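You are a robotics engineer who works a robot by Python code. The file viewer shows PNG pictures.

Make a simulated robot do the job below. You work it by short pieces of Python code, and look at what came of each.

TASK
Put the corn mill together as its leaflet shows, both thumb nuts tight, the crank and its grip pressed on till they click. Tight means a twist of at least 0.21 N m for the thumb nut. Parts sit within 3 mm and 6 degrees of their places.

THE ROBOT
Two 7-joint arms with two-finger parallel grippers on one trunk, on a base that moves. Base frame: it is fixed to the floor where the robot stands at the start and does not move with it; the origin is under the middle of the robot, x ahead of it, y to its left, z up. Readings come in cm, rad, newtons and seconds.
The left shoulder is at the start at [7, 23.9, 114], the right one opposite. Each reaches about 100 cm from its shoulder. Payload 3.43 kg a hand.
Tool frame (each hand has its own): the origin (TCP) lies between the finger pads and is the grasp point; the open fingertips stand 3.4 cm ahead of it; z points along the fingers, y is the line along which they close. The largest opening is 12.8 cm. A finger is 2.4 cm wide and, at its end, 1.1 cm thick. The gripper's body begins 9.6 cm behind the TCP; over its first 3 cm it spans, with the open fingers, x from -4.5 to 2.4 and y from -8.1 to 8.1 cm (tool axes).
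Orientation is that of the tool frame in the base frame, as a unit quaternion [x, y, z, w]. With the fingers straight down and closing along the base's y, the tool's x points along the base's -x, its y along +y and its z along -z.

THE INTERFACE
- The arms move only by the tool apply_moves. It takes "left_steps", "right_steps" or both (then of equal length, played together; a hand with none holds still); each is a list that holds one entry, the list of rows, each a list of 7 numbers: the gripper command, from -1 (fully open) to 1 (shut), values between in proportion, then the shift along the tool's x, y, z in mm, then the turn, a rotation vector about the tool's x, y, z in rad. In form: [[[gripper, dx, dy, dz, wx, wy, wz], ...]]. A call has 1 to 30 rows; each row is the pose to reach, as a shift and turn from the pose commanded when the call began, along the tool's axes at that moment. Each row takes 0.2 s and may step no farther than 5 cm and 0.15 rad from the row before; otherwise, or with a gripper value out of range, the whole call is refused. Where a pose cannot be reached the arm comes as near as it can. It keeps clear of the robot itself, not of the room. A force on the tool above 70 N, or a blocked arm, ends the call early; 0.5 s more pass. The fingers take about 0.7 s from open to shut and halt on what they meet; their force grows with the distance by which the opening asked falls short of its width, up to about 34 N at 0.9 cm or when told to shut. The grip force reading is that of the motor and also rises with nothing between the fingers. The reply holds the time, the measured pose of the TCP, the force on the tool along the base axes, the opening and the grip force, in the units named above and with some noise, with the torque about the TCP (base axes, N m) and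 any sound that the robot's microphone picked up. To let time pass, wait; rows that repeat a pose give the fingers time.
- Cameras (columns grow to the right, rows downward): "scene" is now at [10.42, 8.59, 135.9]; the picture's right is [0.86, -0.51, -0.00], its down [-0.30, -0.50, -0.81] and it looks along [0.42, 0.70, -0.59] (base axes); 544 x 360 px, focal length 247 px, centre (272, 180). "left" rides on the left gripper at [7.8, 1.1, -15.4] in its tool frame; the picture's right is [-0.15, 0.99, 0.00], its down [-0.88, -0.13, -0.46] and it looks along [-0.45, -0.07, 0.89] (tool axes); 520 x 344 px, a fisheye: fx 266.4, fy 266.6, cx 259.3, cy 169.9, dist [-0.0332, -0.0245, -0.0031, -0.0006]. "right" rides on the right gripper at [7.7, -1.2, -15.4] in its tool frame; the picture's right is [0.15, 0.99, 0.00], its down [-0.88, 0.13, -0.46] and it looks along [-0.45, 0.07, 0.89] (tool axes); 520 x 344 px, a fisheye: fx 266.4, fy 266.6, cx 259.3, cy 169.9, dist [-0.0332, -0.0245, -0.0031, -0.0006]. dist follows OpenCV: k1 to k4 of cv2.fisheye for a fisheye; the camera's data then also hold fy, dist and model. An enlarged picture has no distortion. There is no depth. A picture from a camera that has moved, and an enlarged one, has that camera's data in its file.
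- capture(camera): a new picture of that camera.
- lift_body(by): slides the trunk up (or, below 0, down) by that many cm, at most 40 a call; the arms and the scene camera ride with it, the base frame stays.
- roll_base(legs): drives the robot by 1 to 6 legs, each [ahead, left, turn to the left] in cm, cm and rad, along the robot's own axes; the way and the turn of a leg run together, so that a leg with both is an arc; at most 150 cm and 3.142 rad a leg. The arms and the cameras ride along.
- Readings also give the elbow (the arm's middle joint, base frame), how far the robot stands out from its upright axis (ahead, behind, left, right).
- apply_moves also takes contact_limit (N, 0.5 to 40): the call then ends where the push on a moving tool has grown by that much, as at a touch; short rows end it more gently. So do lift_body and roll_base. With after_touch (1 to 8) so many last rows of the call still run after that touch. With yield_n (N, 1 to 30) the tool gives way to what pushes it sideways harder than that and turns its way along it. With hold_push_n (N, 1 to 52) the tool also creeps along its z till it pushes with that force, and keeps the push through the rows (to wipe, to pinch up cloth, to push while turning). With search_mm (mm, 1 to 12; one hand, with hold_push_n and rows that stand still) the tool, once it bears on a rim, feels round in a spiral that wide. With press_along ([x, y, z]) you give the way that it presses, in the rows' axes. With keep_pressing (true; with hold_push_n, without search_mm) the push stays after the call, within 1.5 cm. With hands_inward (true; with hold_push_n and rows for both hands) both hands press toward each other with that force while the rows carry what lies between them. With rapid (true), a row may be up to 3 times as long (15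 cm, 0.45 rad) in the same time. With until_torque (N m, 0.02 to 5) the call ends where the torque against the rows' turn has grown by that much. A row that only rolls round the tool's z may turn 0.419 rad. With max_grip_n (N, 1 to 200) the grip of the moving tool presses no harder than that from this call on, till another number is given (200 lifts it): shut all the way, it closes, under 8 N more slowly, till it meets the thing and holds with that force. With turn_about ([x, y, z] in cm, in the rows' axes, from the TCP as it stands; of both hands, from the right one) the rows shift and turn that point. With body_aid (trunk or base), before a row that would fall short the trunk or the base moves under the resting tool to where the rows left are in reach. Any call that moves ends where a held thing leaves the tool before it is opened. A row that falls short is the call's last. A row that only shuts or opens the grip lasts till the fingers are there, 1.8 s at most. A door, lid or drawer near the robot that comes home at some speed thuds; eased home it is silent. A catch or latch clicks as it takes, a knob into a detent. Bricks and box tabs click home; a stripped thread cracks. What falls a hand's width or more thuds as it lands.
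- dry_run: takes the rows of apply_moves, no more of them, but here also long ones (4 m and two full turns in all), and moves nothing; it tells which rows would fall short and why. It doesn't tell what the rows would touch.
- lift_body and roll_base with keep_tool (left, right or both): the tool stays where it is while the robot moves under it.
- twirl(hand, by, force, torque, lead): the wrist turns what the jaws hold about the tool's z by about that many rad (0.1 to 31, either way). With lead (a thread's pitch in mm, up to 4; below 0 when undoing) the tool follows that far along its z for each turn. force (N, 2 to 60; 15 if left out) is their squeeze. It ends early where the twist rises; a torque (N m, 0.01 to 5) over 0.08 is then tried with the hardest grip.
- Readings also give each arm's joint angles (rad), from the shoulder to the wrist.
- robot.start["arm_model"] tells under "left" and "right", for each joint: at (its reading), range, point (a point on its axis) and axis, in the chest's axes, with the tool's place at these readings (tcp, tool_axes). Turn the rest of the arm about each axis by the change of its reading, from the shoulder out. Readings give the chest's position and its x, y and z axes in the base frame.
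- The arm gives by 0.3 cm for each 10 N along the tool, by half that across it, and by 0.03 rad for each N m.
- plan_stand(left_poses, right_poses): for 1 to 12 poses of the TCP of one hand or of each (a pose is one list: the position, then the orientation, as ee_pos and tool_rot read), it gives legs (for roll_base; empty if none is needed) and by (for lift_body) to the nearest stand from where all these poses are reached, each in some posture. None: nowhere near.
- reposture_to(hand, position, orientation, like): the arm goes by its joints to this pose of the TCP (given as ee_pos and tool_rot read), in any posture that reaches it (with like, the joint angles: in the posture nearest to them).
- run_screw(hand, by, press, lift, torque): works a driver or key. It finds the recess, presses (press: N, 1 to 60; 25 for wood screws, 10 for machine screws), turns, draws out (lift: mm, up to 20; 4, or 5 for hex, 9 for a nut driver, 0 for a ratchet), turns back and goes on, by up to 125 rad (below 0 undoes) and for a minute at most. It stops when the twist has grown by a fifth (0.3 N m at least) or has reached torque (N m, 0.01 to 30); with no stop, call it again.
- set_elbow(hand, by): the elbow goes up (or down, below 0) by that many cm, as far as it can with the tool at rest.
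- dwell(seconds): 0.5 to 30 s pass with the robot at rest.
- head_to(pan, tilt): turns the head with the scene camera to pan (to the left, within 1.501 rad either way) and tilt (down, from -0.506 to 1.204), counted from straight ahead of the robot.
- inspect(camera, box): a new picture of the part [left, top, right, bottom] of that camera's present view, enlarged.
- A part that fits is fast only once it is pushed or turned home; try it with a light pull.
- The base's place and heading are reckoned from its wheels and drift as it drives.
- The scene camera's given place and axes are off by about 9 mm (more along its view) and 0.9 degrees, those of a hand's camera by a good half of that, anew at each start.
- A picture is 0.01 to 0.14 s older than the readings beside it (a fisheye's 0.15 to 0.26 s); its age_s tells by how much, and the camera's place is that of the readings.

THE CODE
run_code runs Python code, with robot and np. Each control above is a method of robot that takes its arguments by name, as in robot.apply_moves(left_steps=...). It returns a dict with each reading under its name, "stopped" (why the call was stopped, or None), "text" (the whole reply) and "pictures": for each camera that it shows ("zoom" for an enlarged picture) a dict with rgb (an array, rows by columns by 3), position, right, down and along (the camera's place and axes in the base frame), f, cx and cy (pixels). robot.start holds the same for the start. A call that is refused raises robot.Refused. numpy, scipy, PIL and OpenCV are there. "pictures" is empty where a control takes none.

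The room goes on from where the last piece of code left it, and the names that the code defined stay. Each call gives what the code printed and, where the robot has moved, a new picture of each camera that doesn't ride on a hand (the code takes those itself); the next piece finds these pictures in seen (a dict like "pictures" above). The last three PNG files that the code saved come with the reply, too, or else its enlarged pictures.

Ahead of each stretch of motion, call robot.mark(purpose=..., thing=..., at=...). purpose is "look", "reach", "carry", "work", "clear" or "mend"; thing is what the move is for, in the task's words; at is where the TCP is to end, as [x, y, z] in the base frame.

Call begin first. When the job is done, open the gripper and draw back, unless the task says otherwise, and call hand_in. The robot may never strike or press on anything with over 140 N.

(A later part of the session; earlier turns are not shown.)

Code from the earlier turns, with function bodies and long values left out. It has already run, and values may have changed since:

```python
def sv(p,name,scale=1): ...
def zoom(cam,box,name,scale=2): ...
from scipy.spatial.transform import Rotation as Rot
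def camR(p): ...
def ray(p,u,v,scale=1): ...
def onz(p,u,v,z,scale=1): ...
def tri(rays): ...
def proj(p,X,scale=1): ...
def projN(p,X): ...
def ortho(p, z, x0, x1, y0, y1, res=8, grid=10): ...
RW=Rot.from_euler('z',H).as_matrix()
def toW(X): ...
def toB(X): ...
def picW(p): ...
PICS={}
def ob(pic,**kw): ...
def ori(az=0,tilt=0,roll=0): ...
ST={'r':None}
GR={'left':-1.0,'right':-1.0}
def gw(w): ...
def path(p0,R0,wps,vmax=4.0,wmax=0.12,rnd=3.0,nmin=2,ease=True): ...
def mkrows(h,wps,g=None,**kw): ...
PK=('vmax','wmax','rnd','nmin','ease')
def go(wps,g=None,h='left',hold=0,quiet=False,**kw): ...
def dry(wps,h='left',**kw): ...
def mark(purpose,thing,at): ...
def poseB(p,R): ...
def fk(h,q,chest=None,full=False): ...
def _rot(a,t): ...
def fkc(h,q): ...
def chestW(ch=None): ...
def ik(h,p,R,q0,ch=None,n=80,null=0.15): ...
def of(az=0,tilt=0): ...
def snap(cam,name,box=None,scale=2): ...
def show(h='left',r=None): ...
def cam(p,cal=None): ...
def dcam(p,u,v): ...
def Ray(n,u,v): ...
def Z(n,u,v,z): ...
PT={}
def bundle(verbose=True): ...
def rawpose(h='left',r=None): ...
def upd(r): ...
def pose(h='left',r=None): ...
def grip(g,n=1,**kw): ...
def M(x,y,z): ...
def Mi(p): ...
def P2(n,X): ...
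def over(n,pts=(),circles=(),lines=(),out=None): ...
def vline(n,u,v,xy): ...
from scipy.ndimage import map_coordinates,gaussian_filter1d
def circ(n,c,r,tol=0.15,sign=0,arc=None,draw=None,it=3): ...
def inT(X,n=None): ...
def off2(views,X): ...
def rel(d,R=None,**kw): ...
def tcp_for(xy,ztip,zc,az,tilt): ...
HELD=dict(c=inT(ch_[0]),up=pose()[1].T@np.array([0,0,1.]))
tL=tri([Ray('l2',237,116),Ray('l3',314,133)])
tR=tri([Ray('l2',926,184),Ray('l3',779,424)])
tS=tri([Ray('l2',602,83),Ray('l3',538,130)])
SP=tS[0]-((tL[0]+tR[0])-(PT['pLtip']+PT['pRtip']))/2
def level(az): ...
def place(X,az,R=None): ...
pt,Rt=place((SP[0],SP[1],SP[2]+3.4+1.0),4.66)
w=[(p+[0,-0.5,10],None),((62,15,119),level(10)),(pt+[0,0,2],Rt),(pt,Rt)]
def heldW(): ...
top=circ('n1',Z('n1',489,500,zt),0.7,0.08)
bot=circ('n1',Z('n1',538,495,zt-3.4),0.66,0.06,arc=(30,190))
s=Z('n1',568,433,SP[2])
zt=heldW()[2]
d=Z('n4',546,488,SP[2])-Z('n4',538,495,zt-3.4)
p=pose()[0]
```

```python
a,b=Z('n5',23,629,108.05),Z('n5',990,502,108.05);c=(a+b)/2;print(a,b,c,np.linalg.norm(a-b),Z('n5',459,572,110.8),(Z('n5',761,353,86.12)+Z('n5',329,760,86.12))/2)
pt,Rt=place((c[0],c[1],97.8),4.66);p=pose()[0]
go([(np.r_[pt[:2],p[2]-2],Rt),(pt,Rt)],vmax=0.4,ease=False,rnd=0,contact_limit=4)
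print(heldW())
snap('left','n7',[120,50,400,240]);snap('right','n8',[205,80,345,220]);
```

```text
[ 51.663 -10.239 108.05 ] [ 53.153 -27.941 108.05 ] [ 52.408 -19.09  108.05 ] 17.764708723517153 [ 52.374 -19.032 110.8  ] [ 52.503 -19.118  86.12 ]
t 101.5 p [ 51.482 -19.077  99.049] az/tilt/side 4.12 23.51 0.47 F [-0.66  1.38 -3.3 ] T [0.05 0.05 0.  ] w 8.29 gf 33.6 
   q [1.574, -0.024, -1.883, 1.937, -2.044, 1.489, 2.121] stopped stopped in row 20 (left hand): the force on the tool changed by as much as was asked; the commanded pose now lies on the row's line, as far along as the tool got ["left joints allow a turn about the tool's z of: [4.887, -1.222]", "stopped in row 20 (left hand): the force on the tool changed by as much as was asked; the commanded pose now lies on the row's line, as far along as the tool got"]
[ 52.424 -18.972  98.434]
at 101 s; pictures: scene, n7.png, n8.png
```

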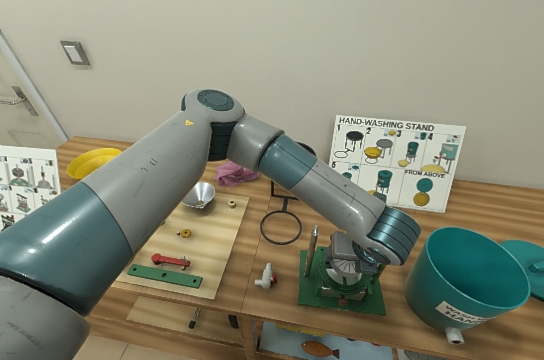

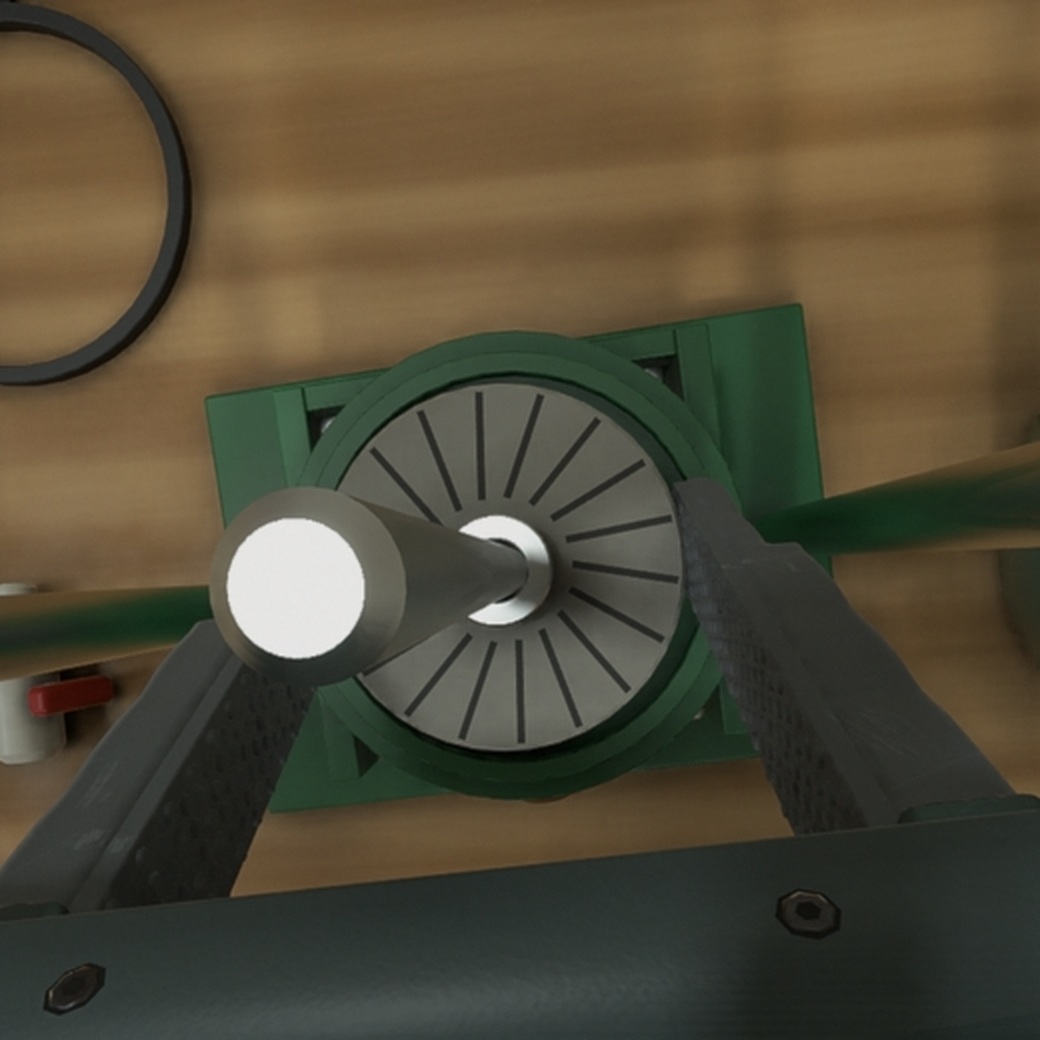

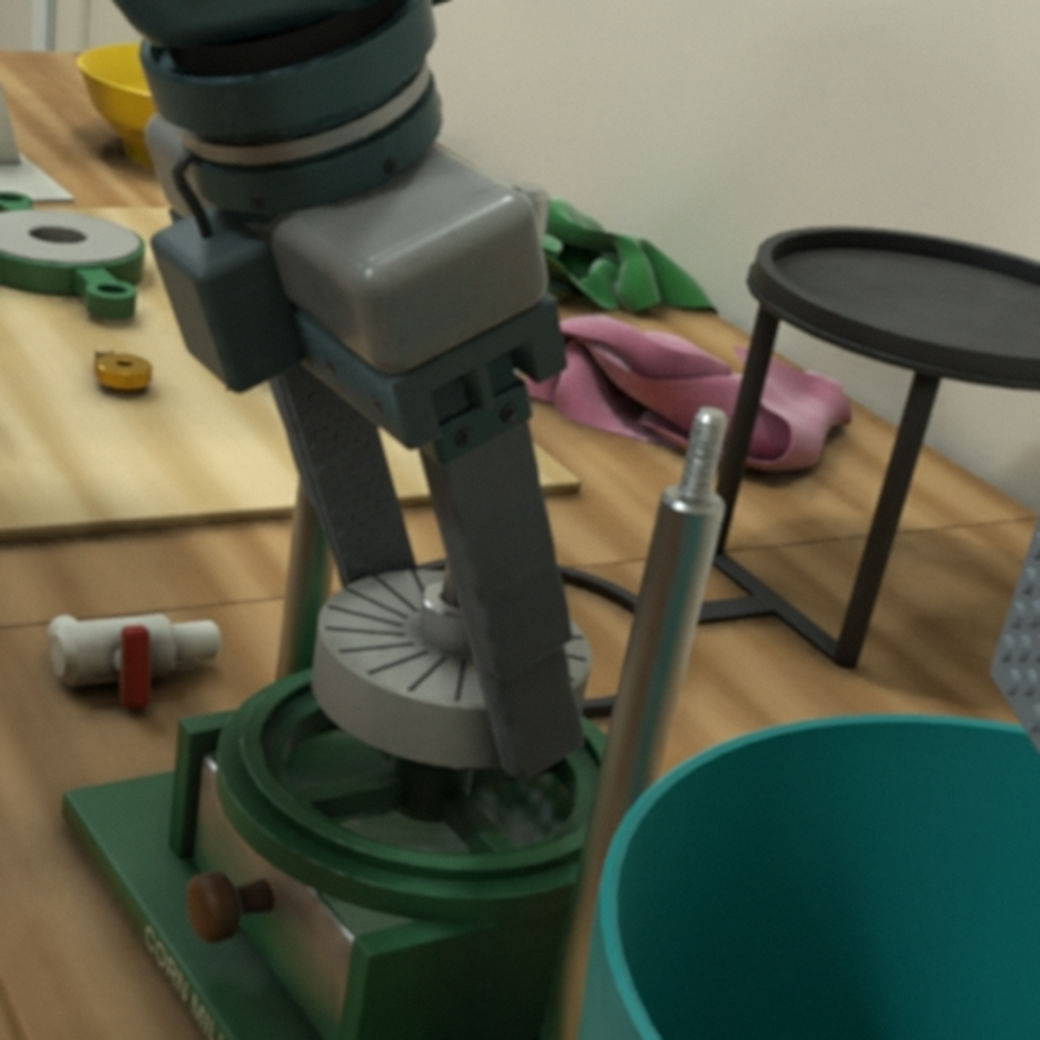

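```python
p=pose()[0]
mark('clear','lower stone',p+[0,0,19])
grip(gw(9.8))
pg,Rg=tcp_for((68.49,41.41),86.6,87.6,5,23)
go([(p+[-0.3,0,17.5],None)],vmax=3,quiet=True)
mark('reach','feed worm',pg)
w=[((54,-5,118),None,gw(4.5)),(pg+[0,-1,14],Rg,gw(4.5)),(pg+[0,0,4.5],Rg,gw(4.5))]
go(w,rnd=5,hold=2)
snap('left','o1',[205,95,305,195],0)
cw=circ('o1',(68.49,41.41,88.63),0.69,0.4,sign=1);co=circ('o1',cw[0],1.05,0.1);print(cw,co);over('o1',circles=[cw[:2],co[:2]])
snap('scene','o2',[300,212,410,300]);snap('right','o3',[225,90,325,200]);
```

```text
t 102.0 p [ 51.408 -19.223  99.209] az/tilt/side 4.42 23.48 -0.04 F [ 0.74 -0.32 -0.5 ] T [-0.012 -0.034 -0.04 ] w 9.81 gf 0.1 
   q [1.573, -0.021, -1.881, 1.941, -2.049, 1.485, 2.124] stopped None ["left joints allow a turn about the tool's z of: [4.887, -1.222]"]
t 109.4 p [67.596 41.598 94.41 ] az/tilt/side 5.26 22.88 -0.04 F [-0.06  1.08 -0.6 ] T [ 0.034 -0.012 -0.01 ] w 4.55 gf 0.1 
   q [1.475, 1.138, -1.868, 1.618, -1.918, 0.871, 0.738] stopped None ["left joints allow a turn about the tool's z of: [3.84, -2.269]"]
(array([68.57, 41.56, 88.63]), 0.703, 144) (array([68.57 , 41.559, 88.63 ]), 0.999, 141)
at 109 s; pictures: scene, o1.png, o2.png, o3.png
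```

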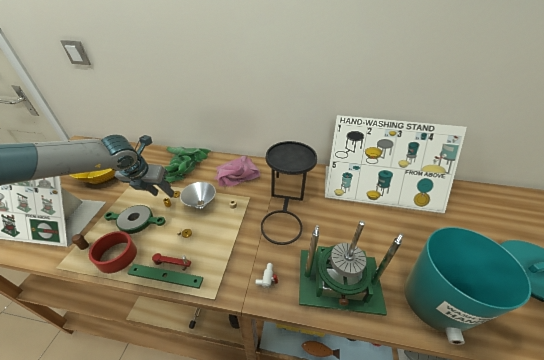

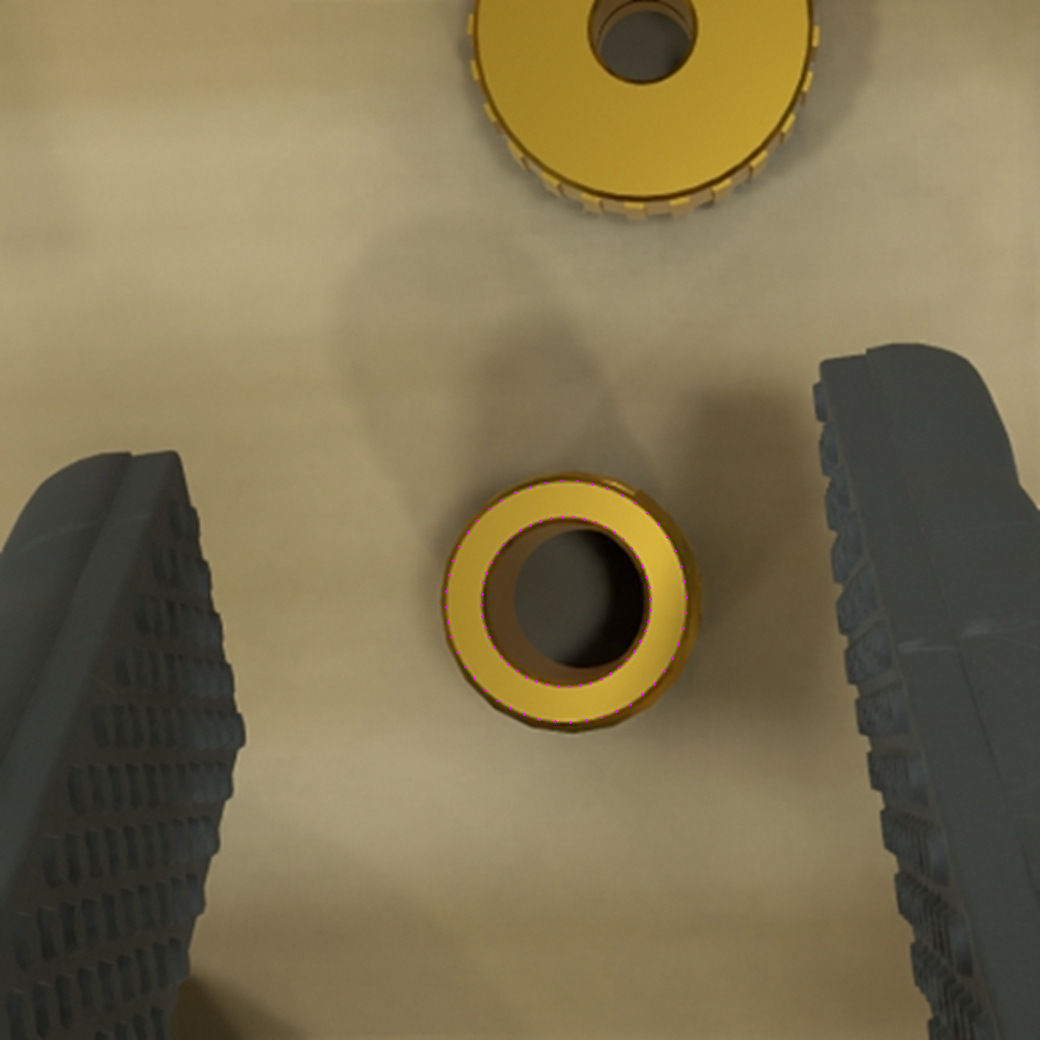

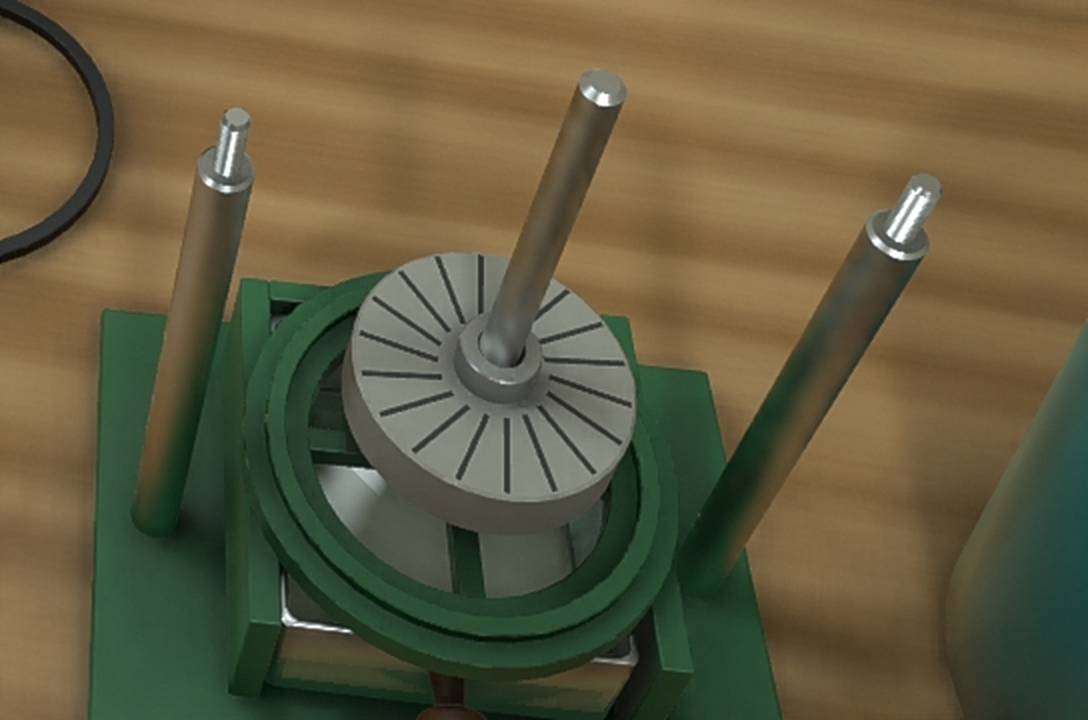

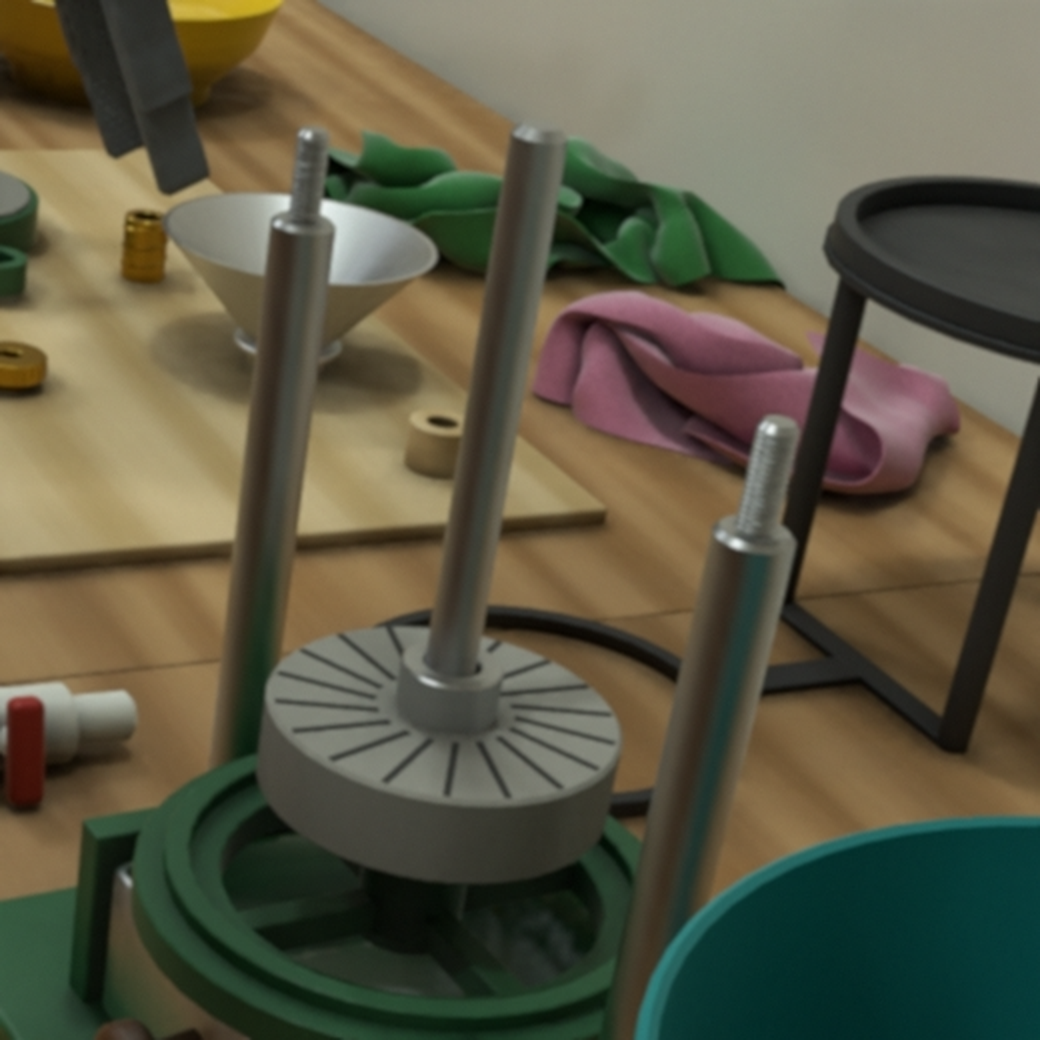

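```python
pg,Rg=tcp_for(cw[0][:2],86.6,87.6,5,23)
go([(pg,Rg)],vmax=1.5,hold=1,quiet=True)
grip(1)
snap('left','p1',[215,115,295,195],0)
cw2=circ('p1',cw[0],0.70,0.3,sign=1);print(cw2,inT(cw2[0]));over('p1',circles=[cw2[:2]])
assert cw2[2]>100 and 1.7<ST['r']['left_gripper_width']<2.4
HELD=dict(c=inT(cw2[0]),up=pose()[1].T@np.array([0,0,1.]))
pt,Rt=place((52.45,-18.9,110.8+3.03+1.0),4.66)
p=pose()[0]
w=[(p+[0,0,11],None),((59,8,119),level(5)),(pt+[0,0,2],Rt),(pt,Rt)]
mark('carry','feed worm',pt-[0,0,13.5])
go(w,rnd=5,hold=2)
snap('left','p2',[215,115,295,195]);snap('right','p3',[225,80,325,180]);
```

```text
t 111.8 p [67.723 41.298 89.612] az/tilt/side 4.87 22.87 0.05 F [-0.82  0.26 -0.4 ] T [-0.038  0.034 -0.02 ] w 1.96 gf 34.4 
   q [1.388, 1.1, -1.871, 1.56, -1.965, 0.791, 0.761] stopped None ["left joints allow a turn about the tool's z of: [3.84, -2.269]"]
(array([68.514, 41.382, 88.63 ]), 0.697, 130) [ 0.351 -0.015  1.214]
t 117.9 p [ 51.616 -18.855 115.859] az/tilt/side 4.50 22.94 -0.07 F [ 0.1 -0.3 -1.1] T [ 0.02 -0.01 -0.03] w 1.96 gf 33.8 
   q [1.82, 0.031, -1.644, 1.974, -1.73, 1.583, 2.021] stopped None ["left joints allow a turn about the tool's z of: [5.061, -1.047]"]
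at 118 s; pictures: scene, p1.png, p2.png, p3.png
```

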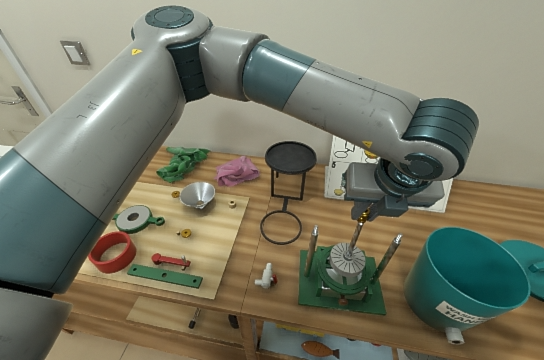

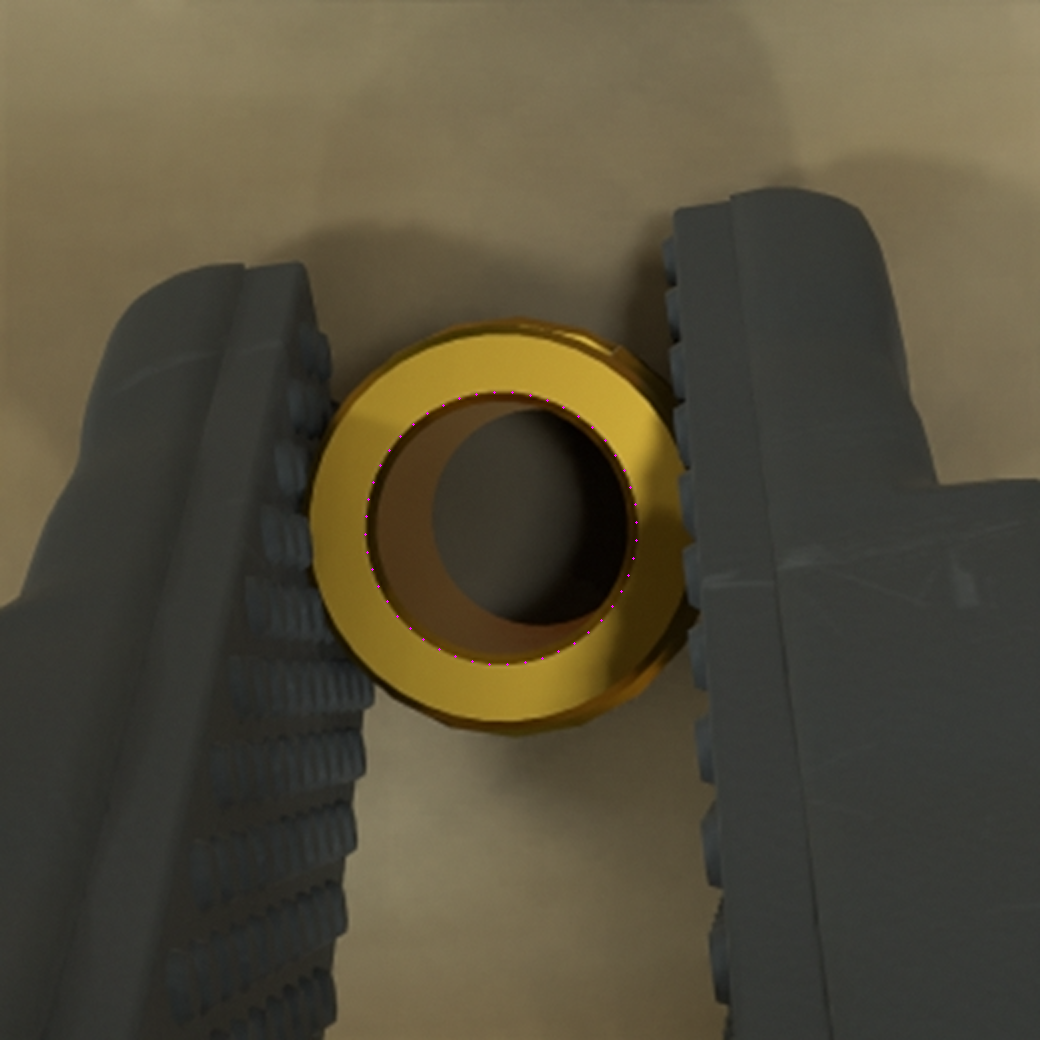

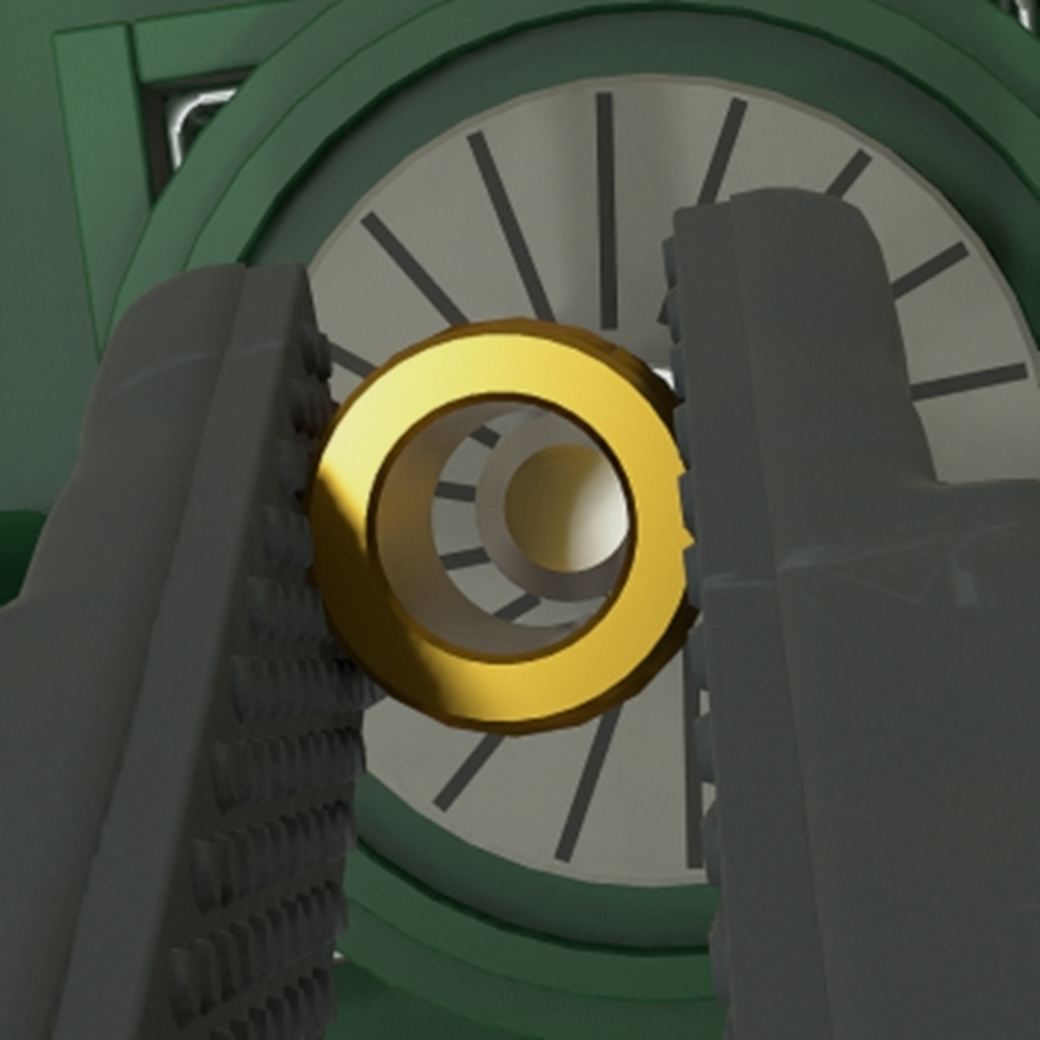

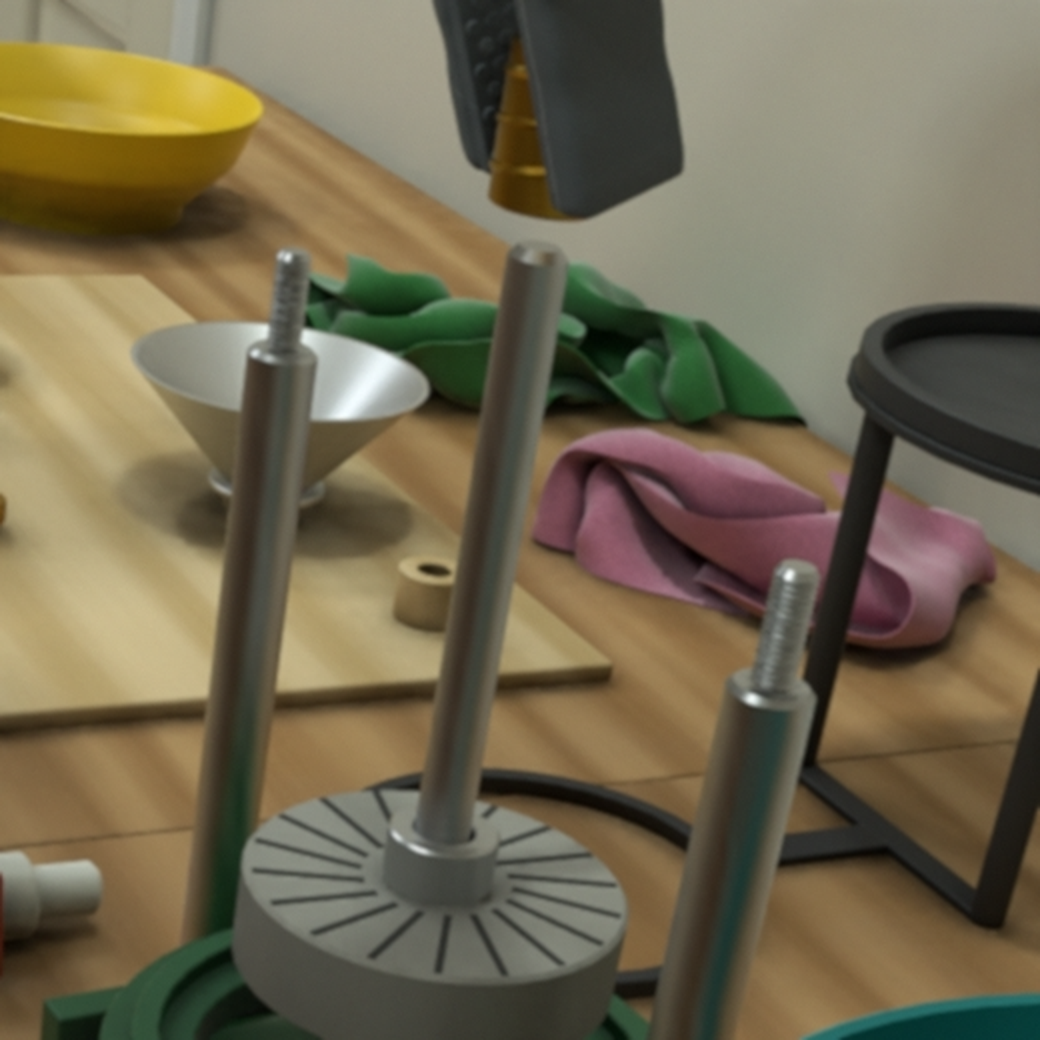

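```python
zt=heldW()[2];d=Z('p2',567,508,110.8)-Z('p2',540,517,zt-3.03);print(d)
p=pose()[0]
go([(p+[d[0],d[1],-0.4],None),(p+[d[0],d[1],-3],None)],vmax=0.25,ease=False,rnd=0,contact_limit=4)
snap('left','p4',[215,115,295,195])
if not ST['r']['stopped']:
    rel((0,0,100.9-heldW()[2]),vmax=0.45,ease=False,contact_limit=4)
print(heldW())
snap('right','p5',[205,80,345,220]);
```

```text
[ 0.036 -0.103 -1.047]
t 121.1 p [ 51.446 -19.019 112.779] az/tilt/side 4.46 22.86 -0.12 F [-0.72  0.96 -0.7 ] T [ 0.016 -0.038 -0.03 ] w 1.96 gf 33.7 
   q [1.787, 0.019, -1.695, 1.981, -1.778, 1.553, 2.051] stopped None ["left joints allow a turn about the tool's z of: [5.061, -1.047]"]
t 126.7 p [ 51.474 -19.001 102.563] az/tilt/side 4.51 22.78 -0.01 F [ 0.34 -0.12  0.7 ] T [ 0.006 -0.008  0.01 ] w 1.96 gf 33.5 
   q [1.639, -0.009, -1.841, 1.96, -1.969, 1.487, 2.108] stopped stopped in row 25 (left hand): the force on the tool changed by as much as was asked; the commanded pose now lies on the row's line, as far along as the tool got ["left joints allow a turn about the tool's z of: [5.236, -1.222]", "stopped in row 25 (left hand): the force on the tool changed by as much as was asked; the commanded pose now lies on the row's line, as far along as the tool got"]
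[ 52.264 -18.924 101.58 ]
at 127 s; pictures: scene, p4.png, p5.png
```

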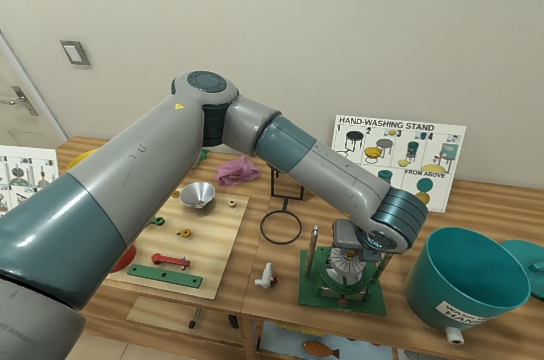

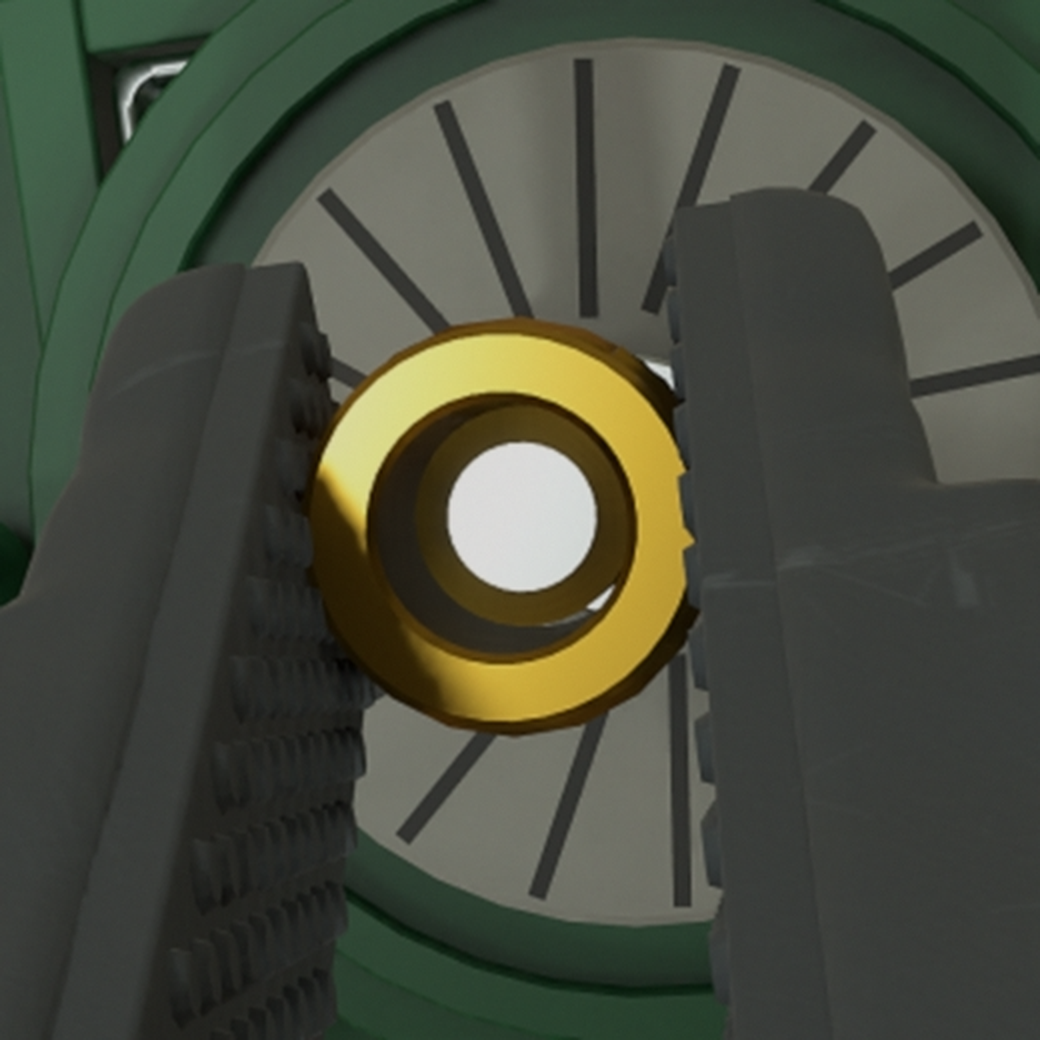

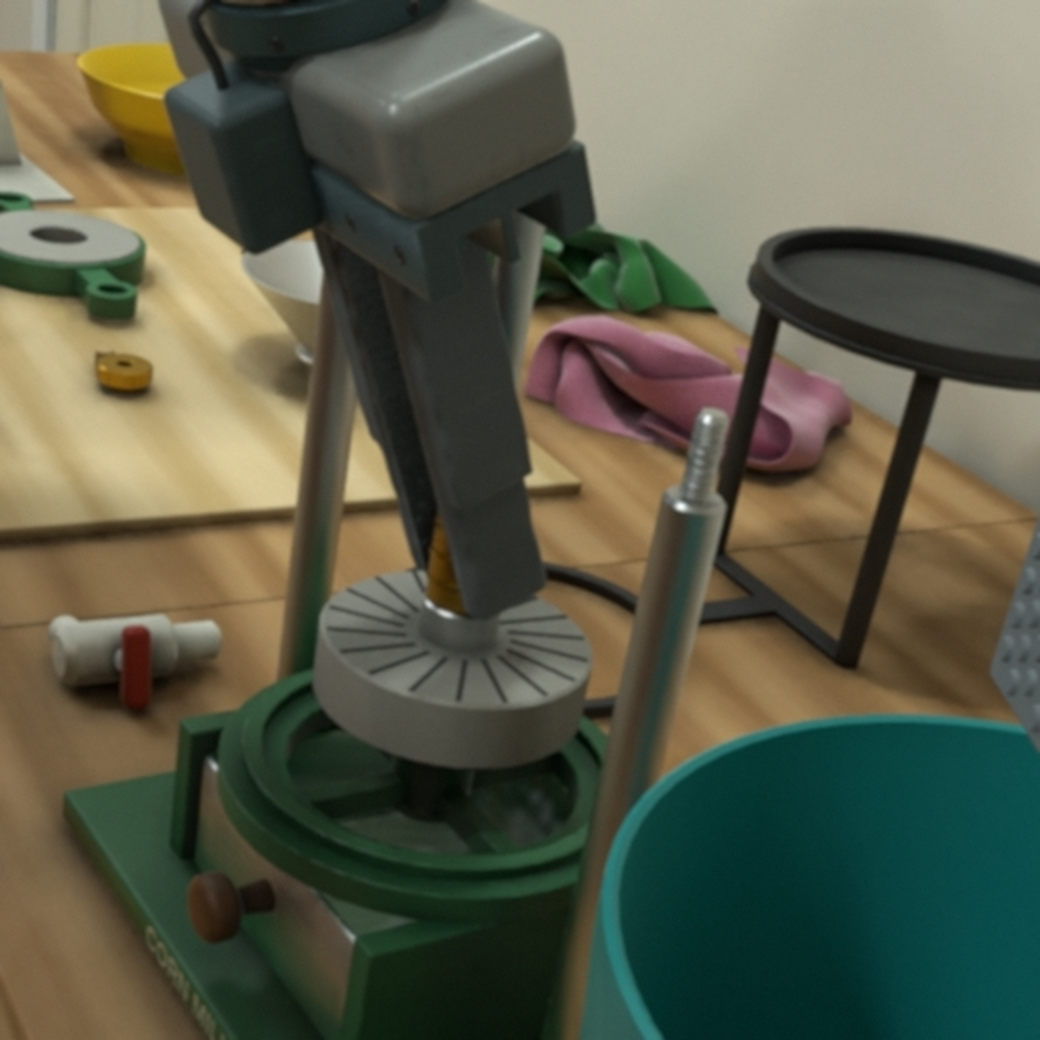

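```python
for z in (90.6,91.0,91.4):
    print(z,circ('d4',Z('d4',505,593,z),5.25,0.25),circ('d4',Z('d4',505,593,z),4.6,0.25),circ('a4',Z('a4',468,410,z),4.6,0.3,sign=1))
def prof(n,c,z,a):
    s=np.linspace(3.8,7,161);t=np.radians(a);X=np.array([c[0],c[1],z])+s[:,None]*[np.cos(t),np.sin(t),0];uv=(P2(n,X)+.5)/2-.5
    v=map_coordinates(PICS[n]['rgb'].astype(float).sum(2),[uv[:,1],uv[:,0]],order=3);g=gaussian_filter1d(v,1,order=1)
    from scipy.signal import find_peaks
    return [(round(s[i],2),round(g[i])) for i in find_peaks(abs(g),height=1.5)[0]]
for a in (90,-90): print(prof('k1',(52.45,-18.9),92.4,a))
for z in (92.2,92.5,92.8): print(z,circ('k1',(52.45,-18.9,z),5.35,0.2,arc=(-130,130)),circ('k3',(52.5,-18.85,z),5.35,0.2,arc=(-130,130),sign=1))
print(circ('d2',PT['stone'],5.0,0.15),circ('d2',PT['stone']-[0,0,.2],5.3,0.15),circ('d2',PT['stone'],1.7,0.15),circ('d2',PT['earR'],0.95,0.15),circ('d2',PT['earR'],1.55,0.15))
print('post dia',np.linalg.norm(Z('n5',932,472,105.8)-Z('n5',935,549,105.8)))
```

```text
90.6 (array([46.596, 45.983, 90.6  ]), 5.399, 114) (array([46.59 , 45.973, 90.6  ]), 4.741, 122) (array([46.737, 46.117, 90.6  ]), 4.684, 98)
91.0 (array([46.687, 45.95 , 91.   ]), 5.348, 114) (array([46.681, 45.94 , 91.   ]), 4.696, 122) (array([46.446, 45.722, 91.   ]), 4.641, 99)
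91.4 (array([46.777, 45.918, 91.4  ]), 5.297, 114) (array([46.771, 45.908, 91.4  ]), 4.651, 122) (array([46.155, 45.326, 91.4  ]), 4.598, 98)
[(np.float64(3.92), -3), (np.float64(4.02), -2), (np.float64(4.12), -3), (np.float64(4.24), -2), (np.float64(4.44), -5), (np.float64(4.52), 2), (np.float64(4.66), 14), (np.float64(4.76), 2), (np.float64(4.88), -2), (np.float64(5.04), -2), (np.float64(5.26), -3), (np.float64(5.34), -2), (np.float64(5.46), -14), (np.float64(5.54), 17), (np.float64(6.02), 3), (np.float64(6.1), -21), (np.float64(6.16), 11), (np.float64(6.7), -17), (np.float64(6.84), 2), (np.float64(6.98), 7)]
[(np.float64(3.86), -2), (np.float64(3.92), 3), (np.float64(4.32), 3), (np.float64(4.46), -4), (np.float64(4.58), 3), (np.float64(4.64), -20), (np.float64(4.72), 18), (np.float64(4.8), -2), (np.float64(5.08), -2), (np.float64(5.18), -2), (np.float64(5.28), -3), (np.float64(5.44), -9), (np.float64(5.52), 13), (np.float64(6.06), -17), (np.float64(6.14), 8), (np.float64(6.3), 2), (np.float64(6.42), 2), (np.float64(6.52), 2), (np.float64(6.7), -10), (np.float64(6.78), 2)]
92.2 (array([ 52.244, -18.886,  92.2  ]), 5.61, 123) (array([ 52.616, -18.926,  92.2  ]), 5.435, 48)
92.5 (array([ 52.311, -18.893,  92.5  ]), 5.563, 124) (array([ 52.707, -18.852,  92.5  ]), 5.467, 61)
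92.8 (array([ 52.379, -18.901,  92.8  ]), 5.515, 123) (array([ 52.497, -18.861,  92.8  ]), 5.5, 108)
(array([59.806, 48.664, 87.765]), 5.049, 101) (array([59.846, 48.702, 87.565]), 5.465, 100) (array([59.848, 48.657, 87.765]), 1.784, 131) (array([60.582, 39.709, 87.382]), 0.945, 144) (array([60.577, 39.711, 87.382]), 1.502, 89)
post dia 1.5399798659130592
at 127 s; pictures: none, as the robot has not moved
```

```python
print('grip',tri([Ray('d4',190,608),Ray('a4',118,317),Ray('LZ1',272,724)]))
p=pose()[0]
mark('clear','feed worm',p+[0,0,14])
grip(gw(3.8))
pg,Rg=tcp_for((46.62,45.97),88.4,89.5,5,23)
go([(p+[-0.5,0,14],None)],vmax=3,quiet=True)
mark('reach','casing',pg)
w=[((50,-5,118),None,gw(12.4)),(pg+[0,-1,14],Rg,gw(12.4)),(pg+[0,0,5],Rg,gw(12.4))]
dry(w)
go(w,rnd=5,hold=2)
snap('left','q1',[135,60,375,250],0)
ci=circ('q1',(46.62,45.97,90.7),4.72,0.3);co=circ('q1',ci[0],5.39,0.1);print(ci,co);over('q1',circles=[ci[:2],co[:2]])
snap('scene','q2',[300,212,410,300]);snap('left','q3');
```

```text
grip (array([47.795, 58.213, 90.235]), [0.04, 0.22, 0.23])
t 127.3 p [ 51.49  -18.943 102.521] az/tilt/side 4.49 22.84 -0.07 F [ 0.6 -0.3 -0.1] T [ 0.024 -0.032  0.   ] w 3.75 gf 0.1 
   q [1.639, -0.007, -1.843, 1.962, -1.969, 1.487, 2.108] stopped None ["left joints allow a turn about the tool's z of: [5.236, -1.222]"]
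21 rows: left hand would fall short: row 10, 11, 12, 13 (row 10: joint 4 at its end (1 is at the shoulder); short by 2.9 cm and 0.0 rad; another posture of the arm reaches the last pose; with body_aid the robot looks for a place from which the rows are in reach)
t 131.8 p [ 48.992  12.712 113.752] az/tilt/side 4.44 22.57 0.22 F [ 0.68  0.26 -0.2 ] T [ 0.034 -0.012  0.01 ] w 12.41 gf 0.0 
   q [1.808, 0.866, -1.709, 2.51, -1.838, 1.534, 1.733] stopped None ['left hand out of reach, approached as far as the arm can: row 10 (row 10: joint 4 at its end (1 is at the shoulder); short by 2.9 cm and 0.0 rad)', "left joints allow a turn about the tool's z of: [4.887, -1.222]"]
(array([46.655, 45.942, 90.7  ]), 4.648, 32) (array([46.749, 45.882, 90.7  ]), 5.391, 53)
at 132 s; pictures: scene, q1.png, q2.png, q3.png
```

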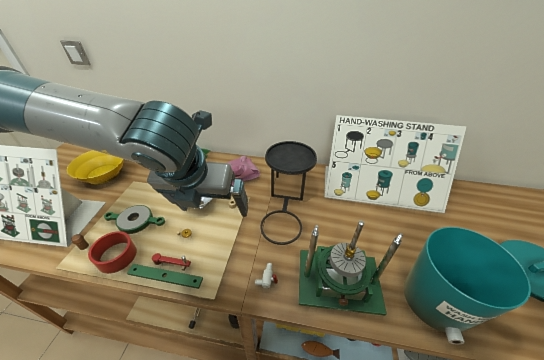

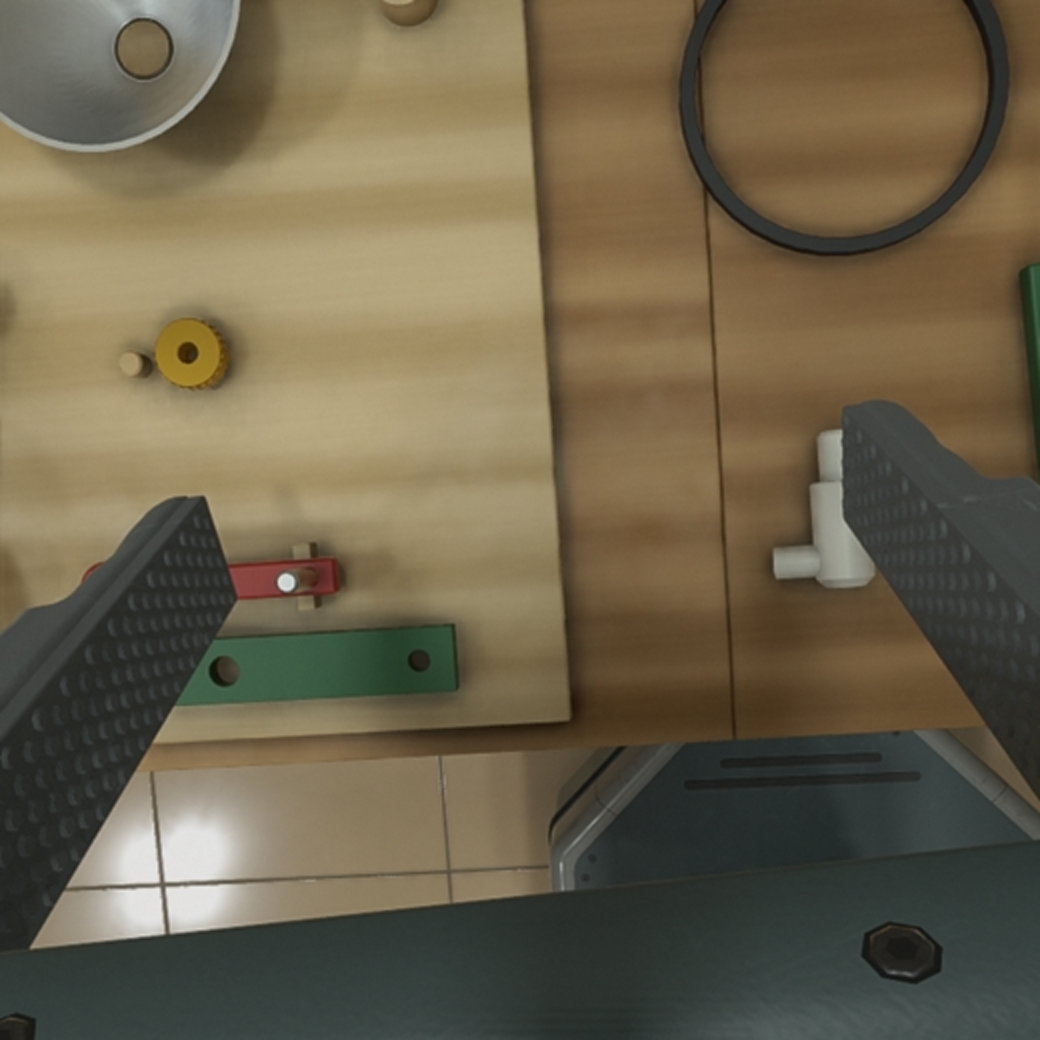

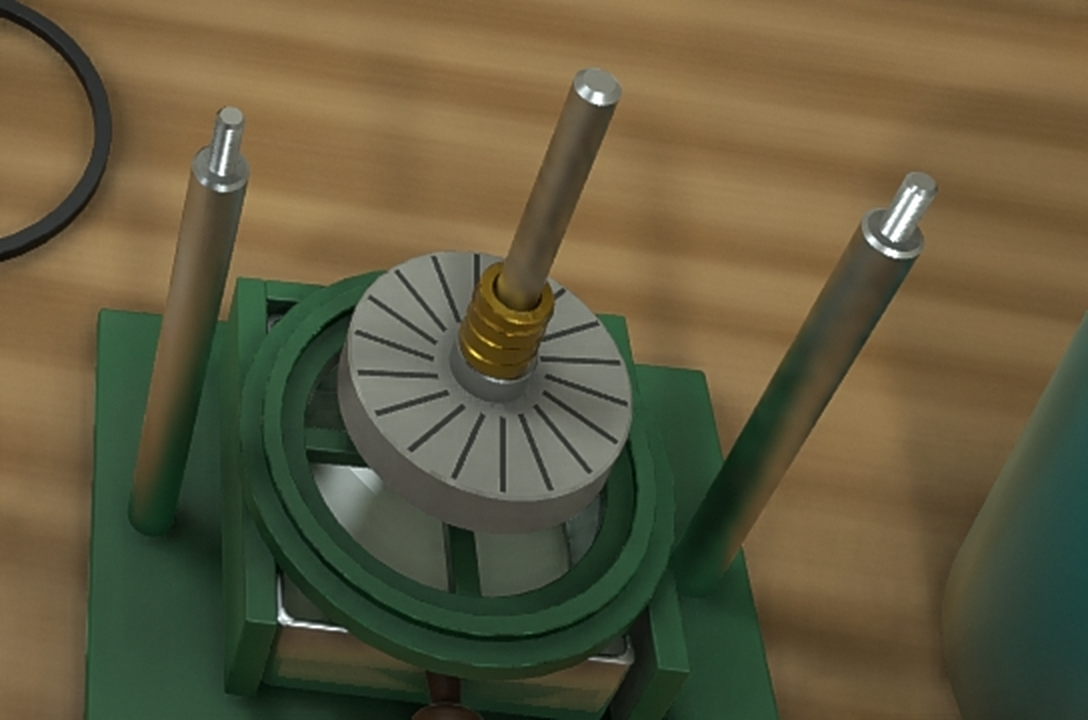

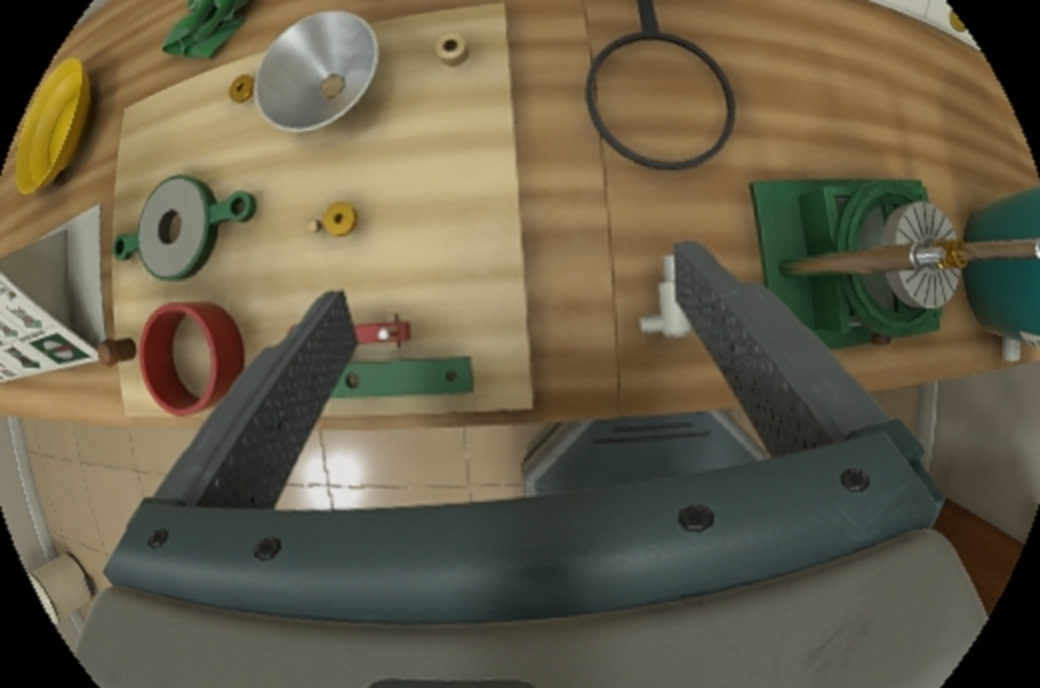

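```python
def go(wps,g=None,h='left',hold=0,quiet=False,**kw):
    rows=mkrows(h,wps,g,**{k:kw.pop(k) for k in PK if k in kw}); rows+= [rows[-1]]*hold
    assert len(rows)<=30,len(rows)
    t=robot.dry_run(**{h+'_steps':[rows]})['text'];assert 'every row is in reach' in t,t
    r=upd(robot.apply_moves(**{h+'_steps':[rows]},**kw));GR[h]=rows[-1][0]
    if not quiet or r['stopped']: show(h)
    assert 'out of reach' not in r['text']
    return r
def show(h='left',r=None):
    r=r or ST['r'];p,R=pose(h,r)
    e=Rot.from_matrix(R@of().T).as_euler('ZYX',degrees=True)
    known=('time_s','left_','right_','trunk travel','robot x','stands out','chest','head pan','left joints allow','right joints allow')
    extra=[l for l in r['text'].split('\n') if not l.startswith(known)]
    print('t',r['time_s'],'p',p,'az/tilt/side %.2f %.2f %.2f'%(e[0],-e[1],e[2]),'F',np.round(RW.T@np.array(r[h+'_contact_force']),1),'T',np.round(RW.T@np.array(r[h+'_torque']),3),'w',r[h+'_gripper_width'],'gf',r[h+'_gripper_force'],'\n   q',r[h+'_joint angles'],extra)
w=[((53,22,109),None),(pg+[1,-2,12],Rg),(pg+[0,0,5],Rg)]
go(w,rnd=5,hold=2)
snap('left','q1',[135,60,375,250],0)
ci=circ('q1',(46.62,45.97,90.7),4.72,0.3);co=circ('q1',ci[0],5.39,0.1);print(ci,co);over('q1',circles=[ci[:2],co[:2]])
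```

```text
t 135.5 p [45.532 45.805 96.315] az/tilt/side 5.37 23.15 -0.03 F [-0.6  0.1 -0.5] T [ 0.024 -0.032  0.   ] w 12.41 gf 0.0 
   q [1.58, 1.67, -2.007, 2.157, -2.114, 0.904, 0.771] []
(array([46.749, 46.021, 90.7  ]), 4.738, 119) (array([46.753, 46.018, 90.7  ]), 5.379, 134)
at 135 s; pictures: scene, q1.png
```

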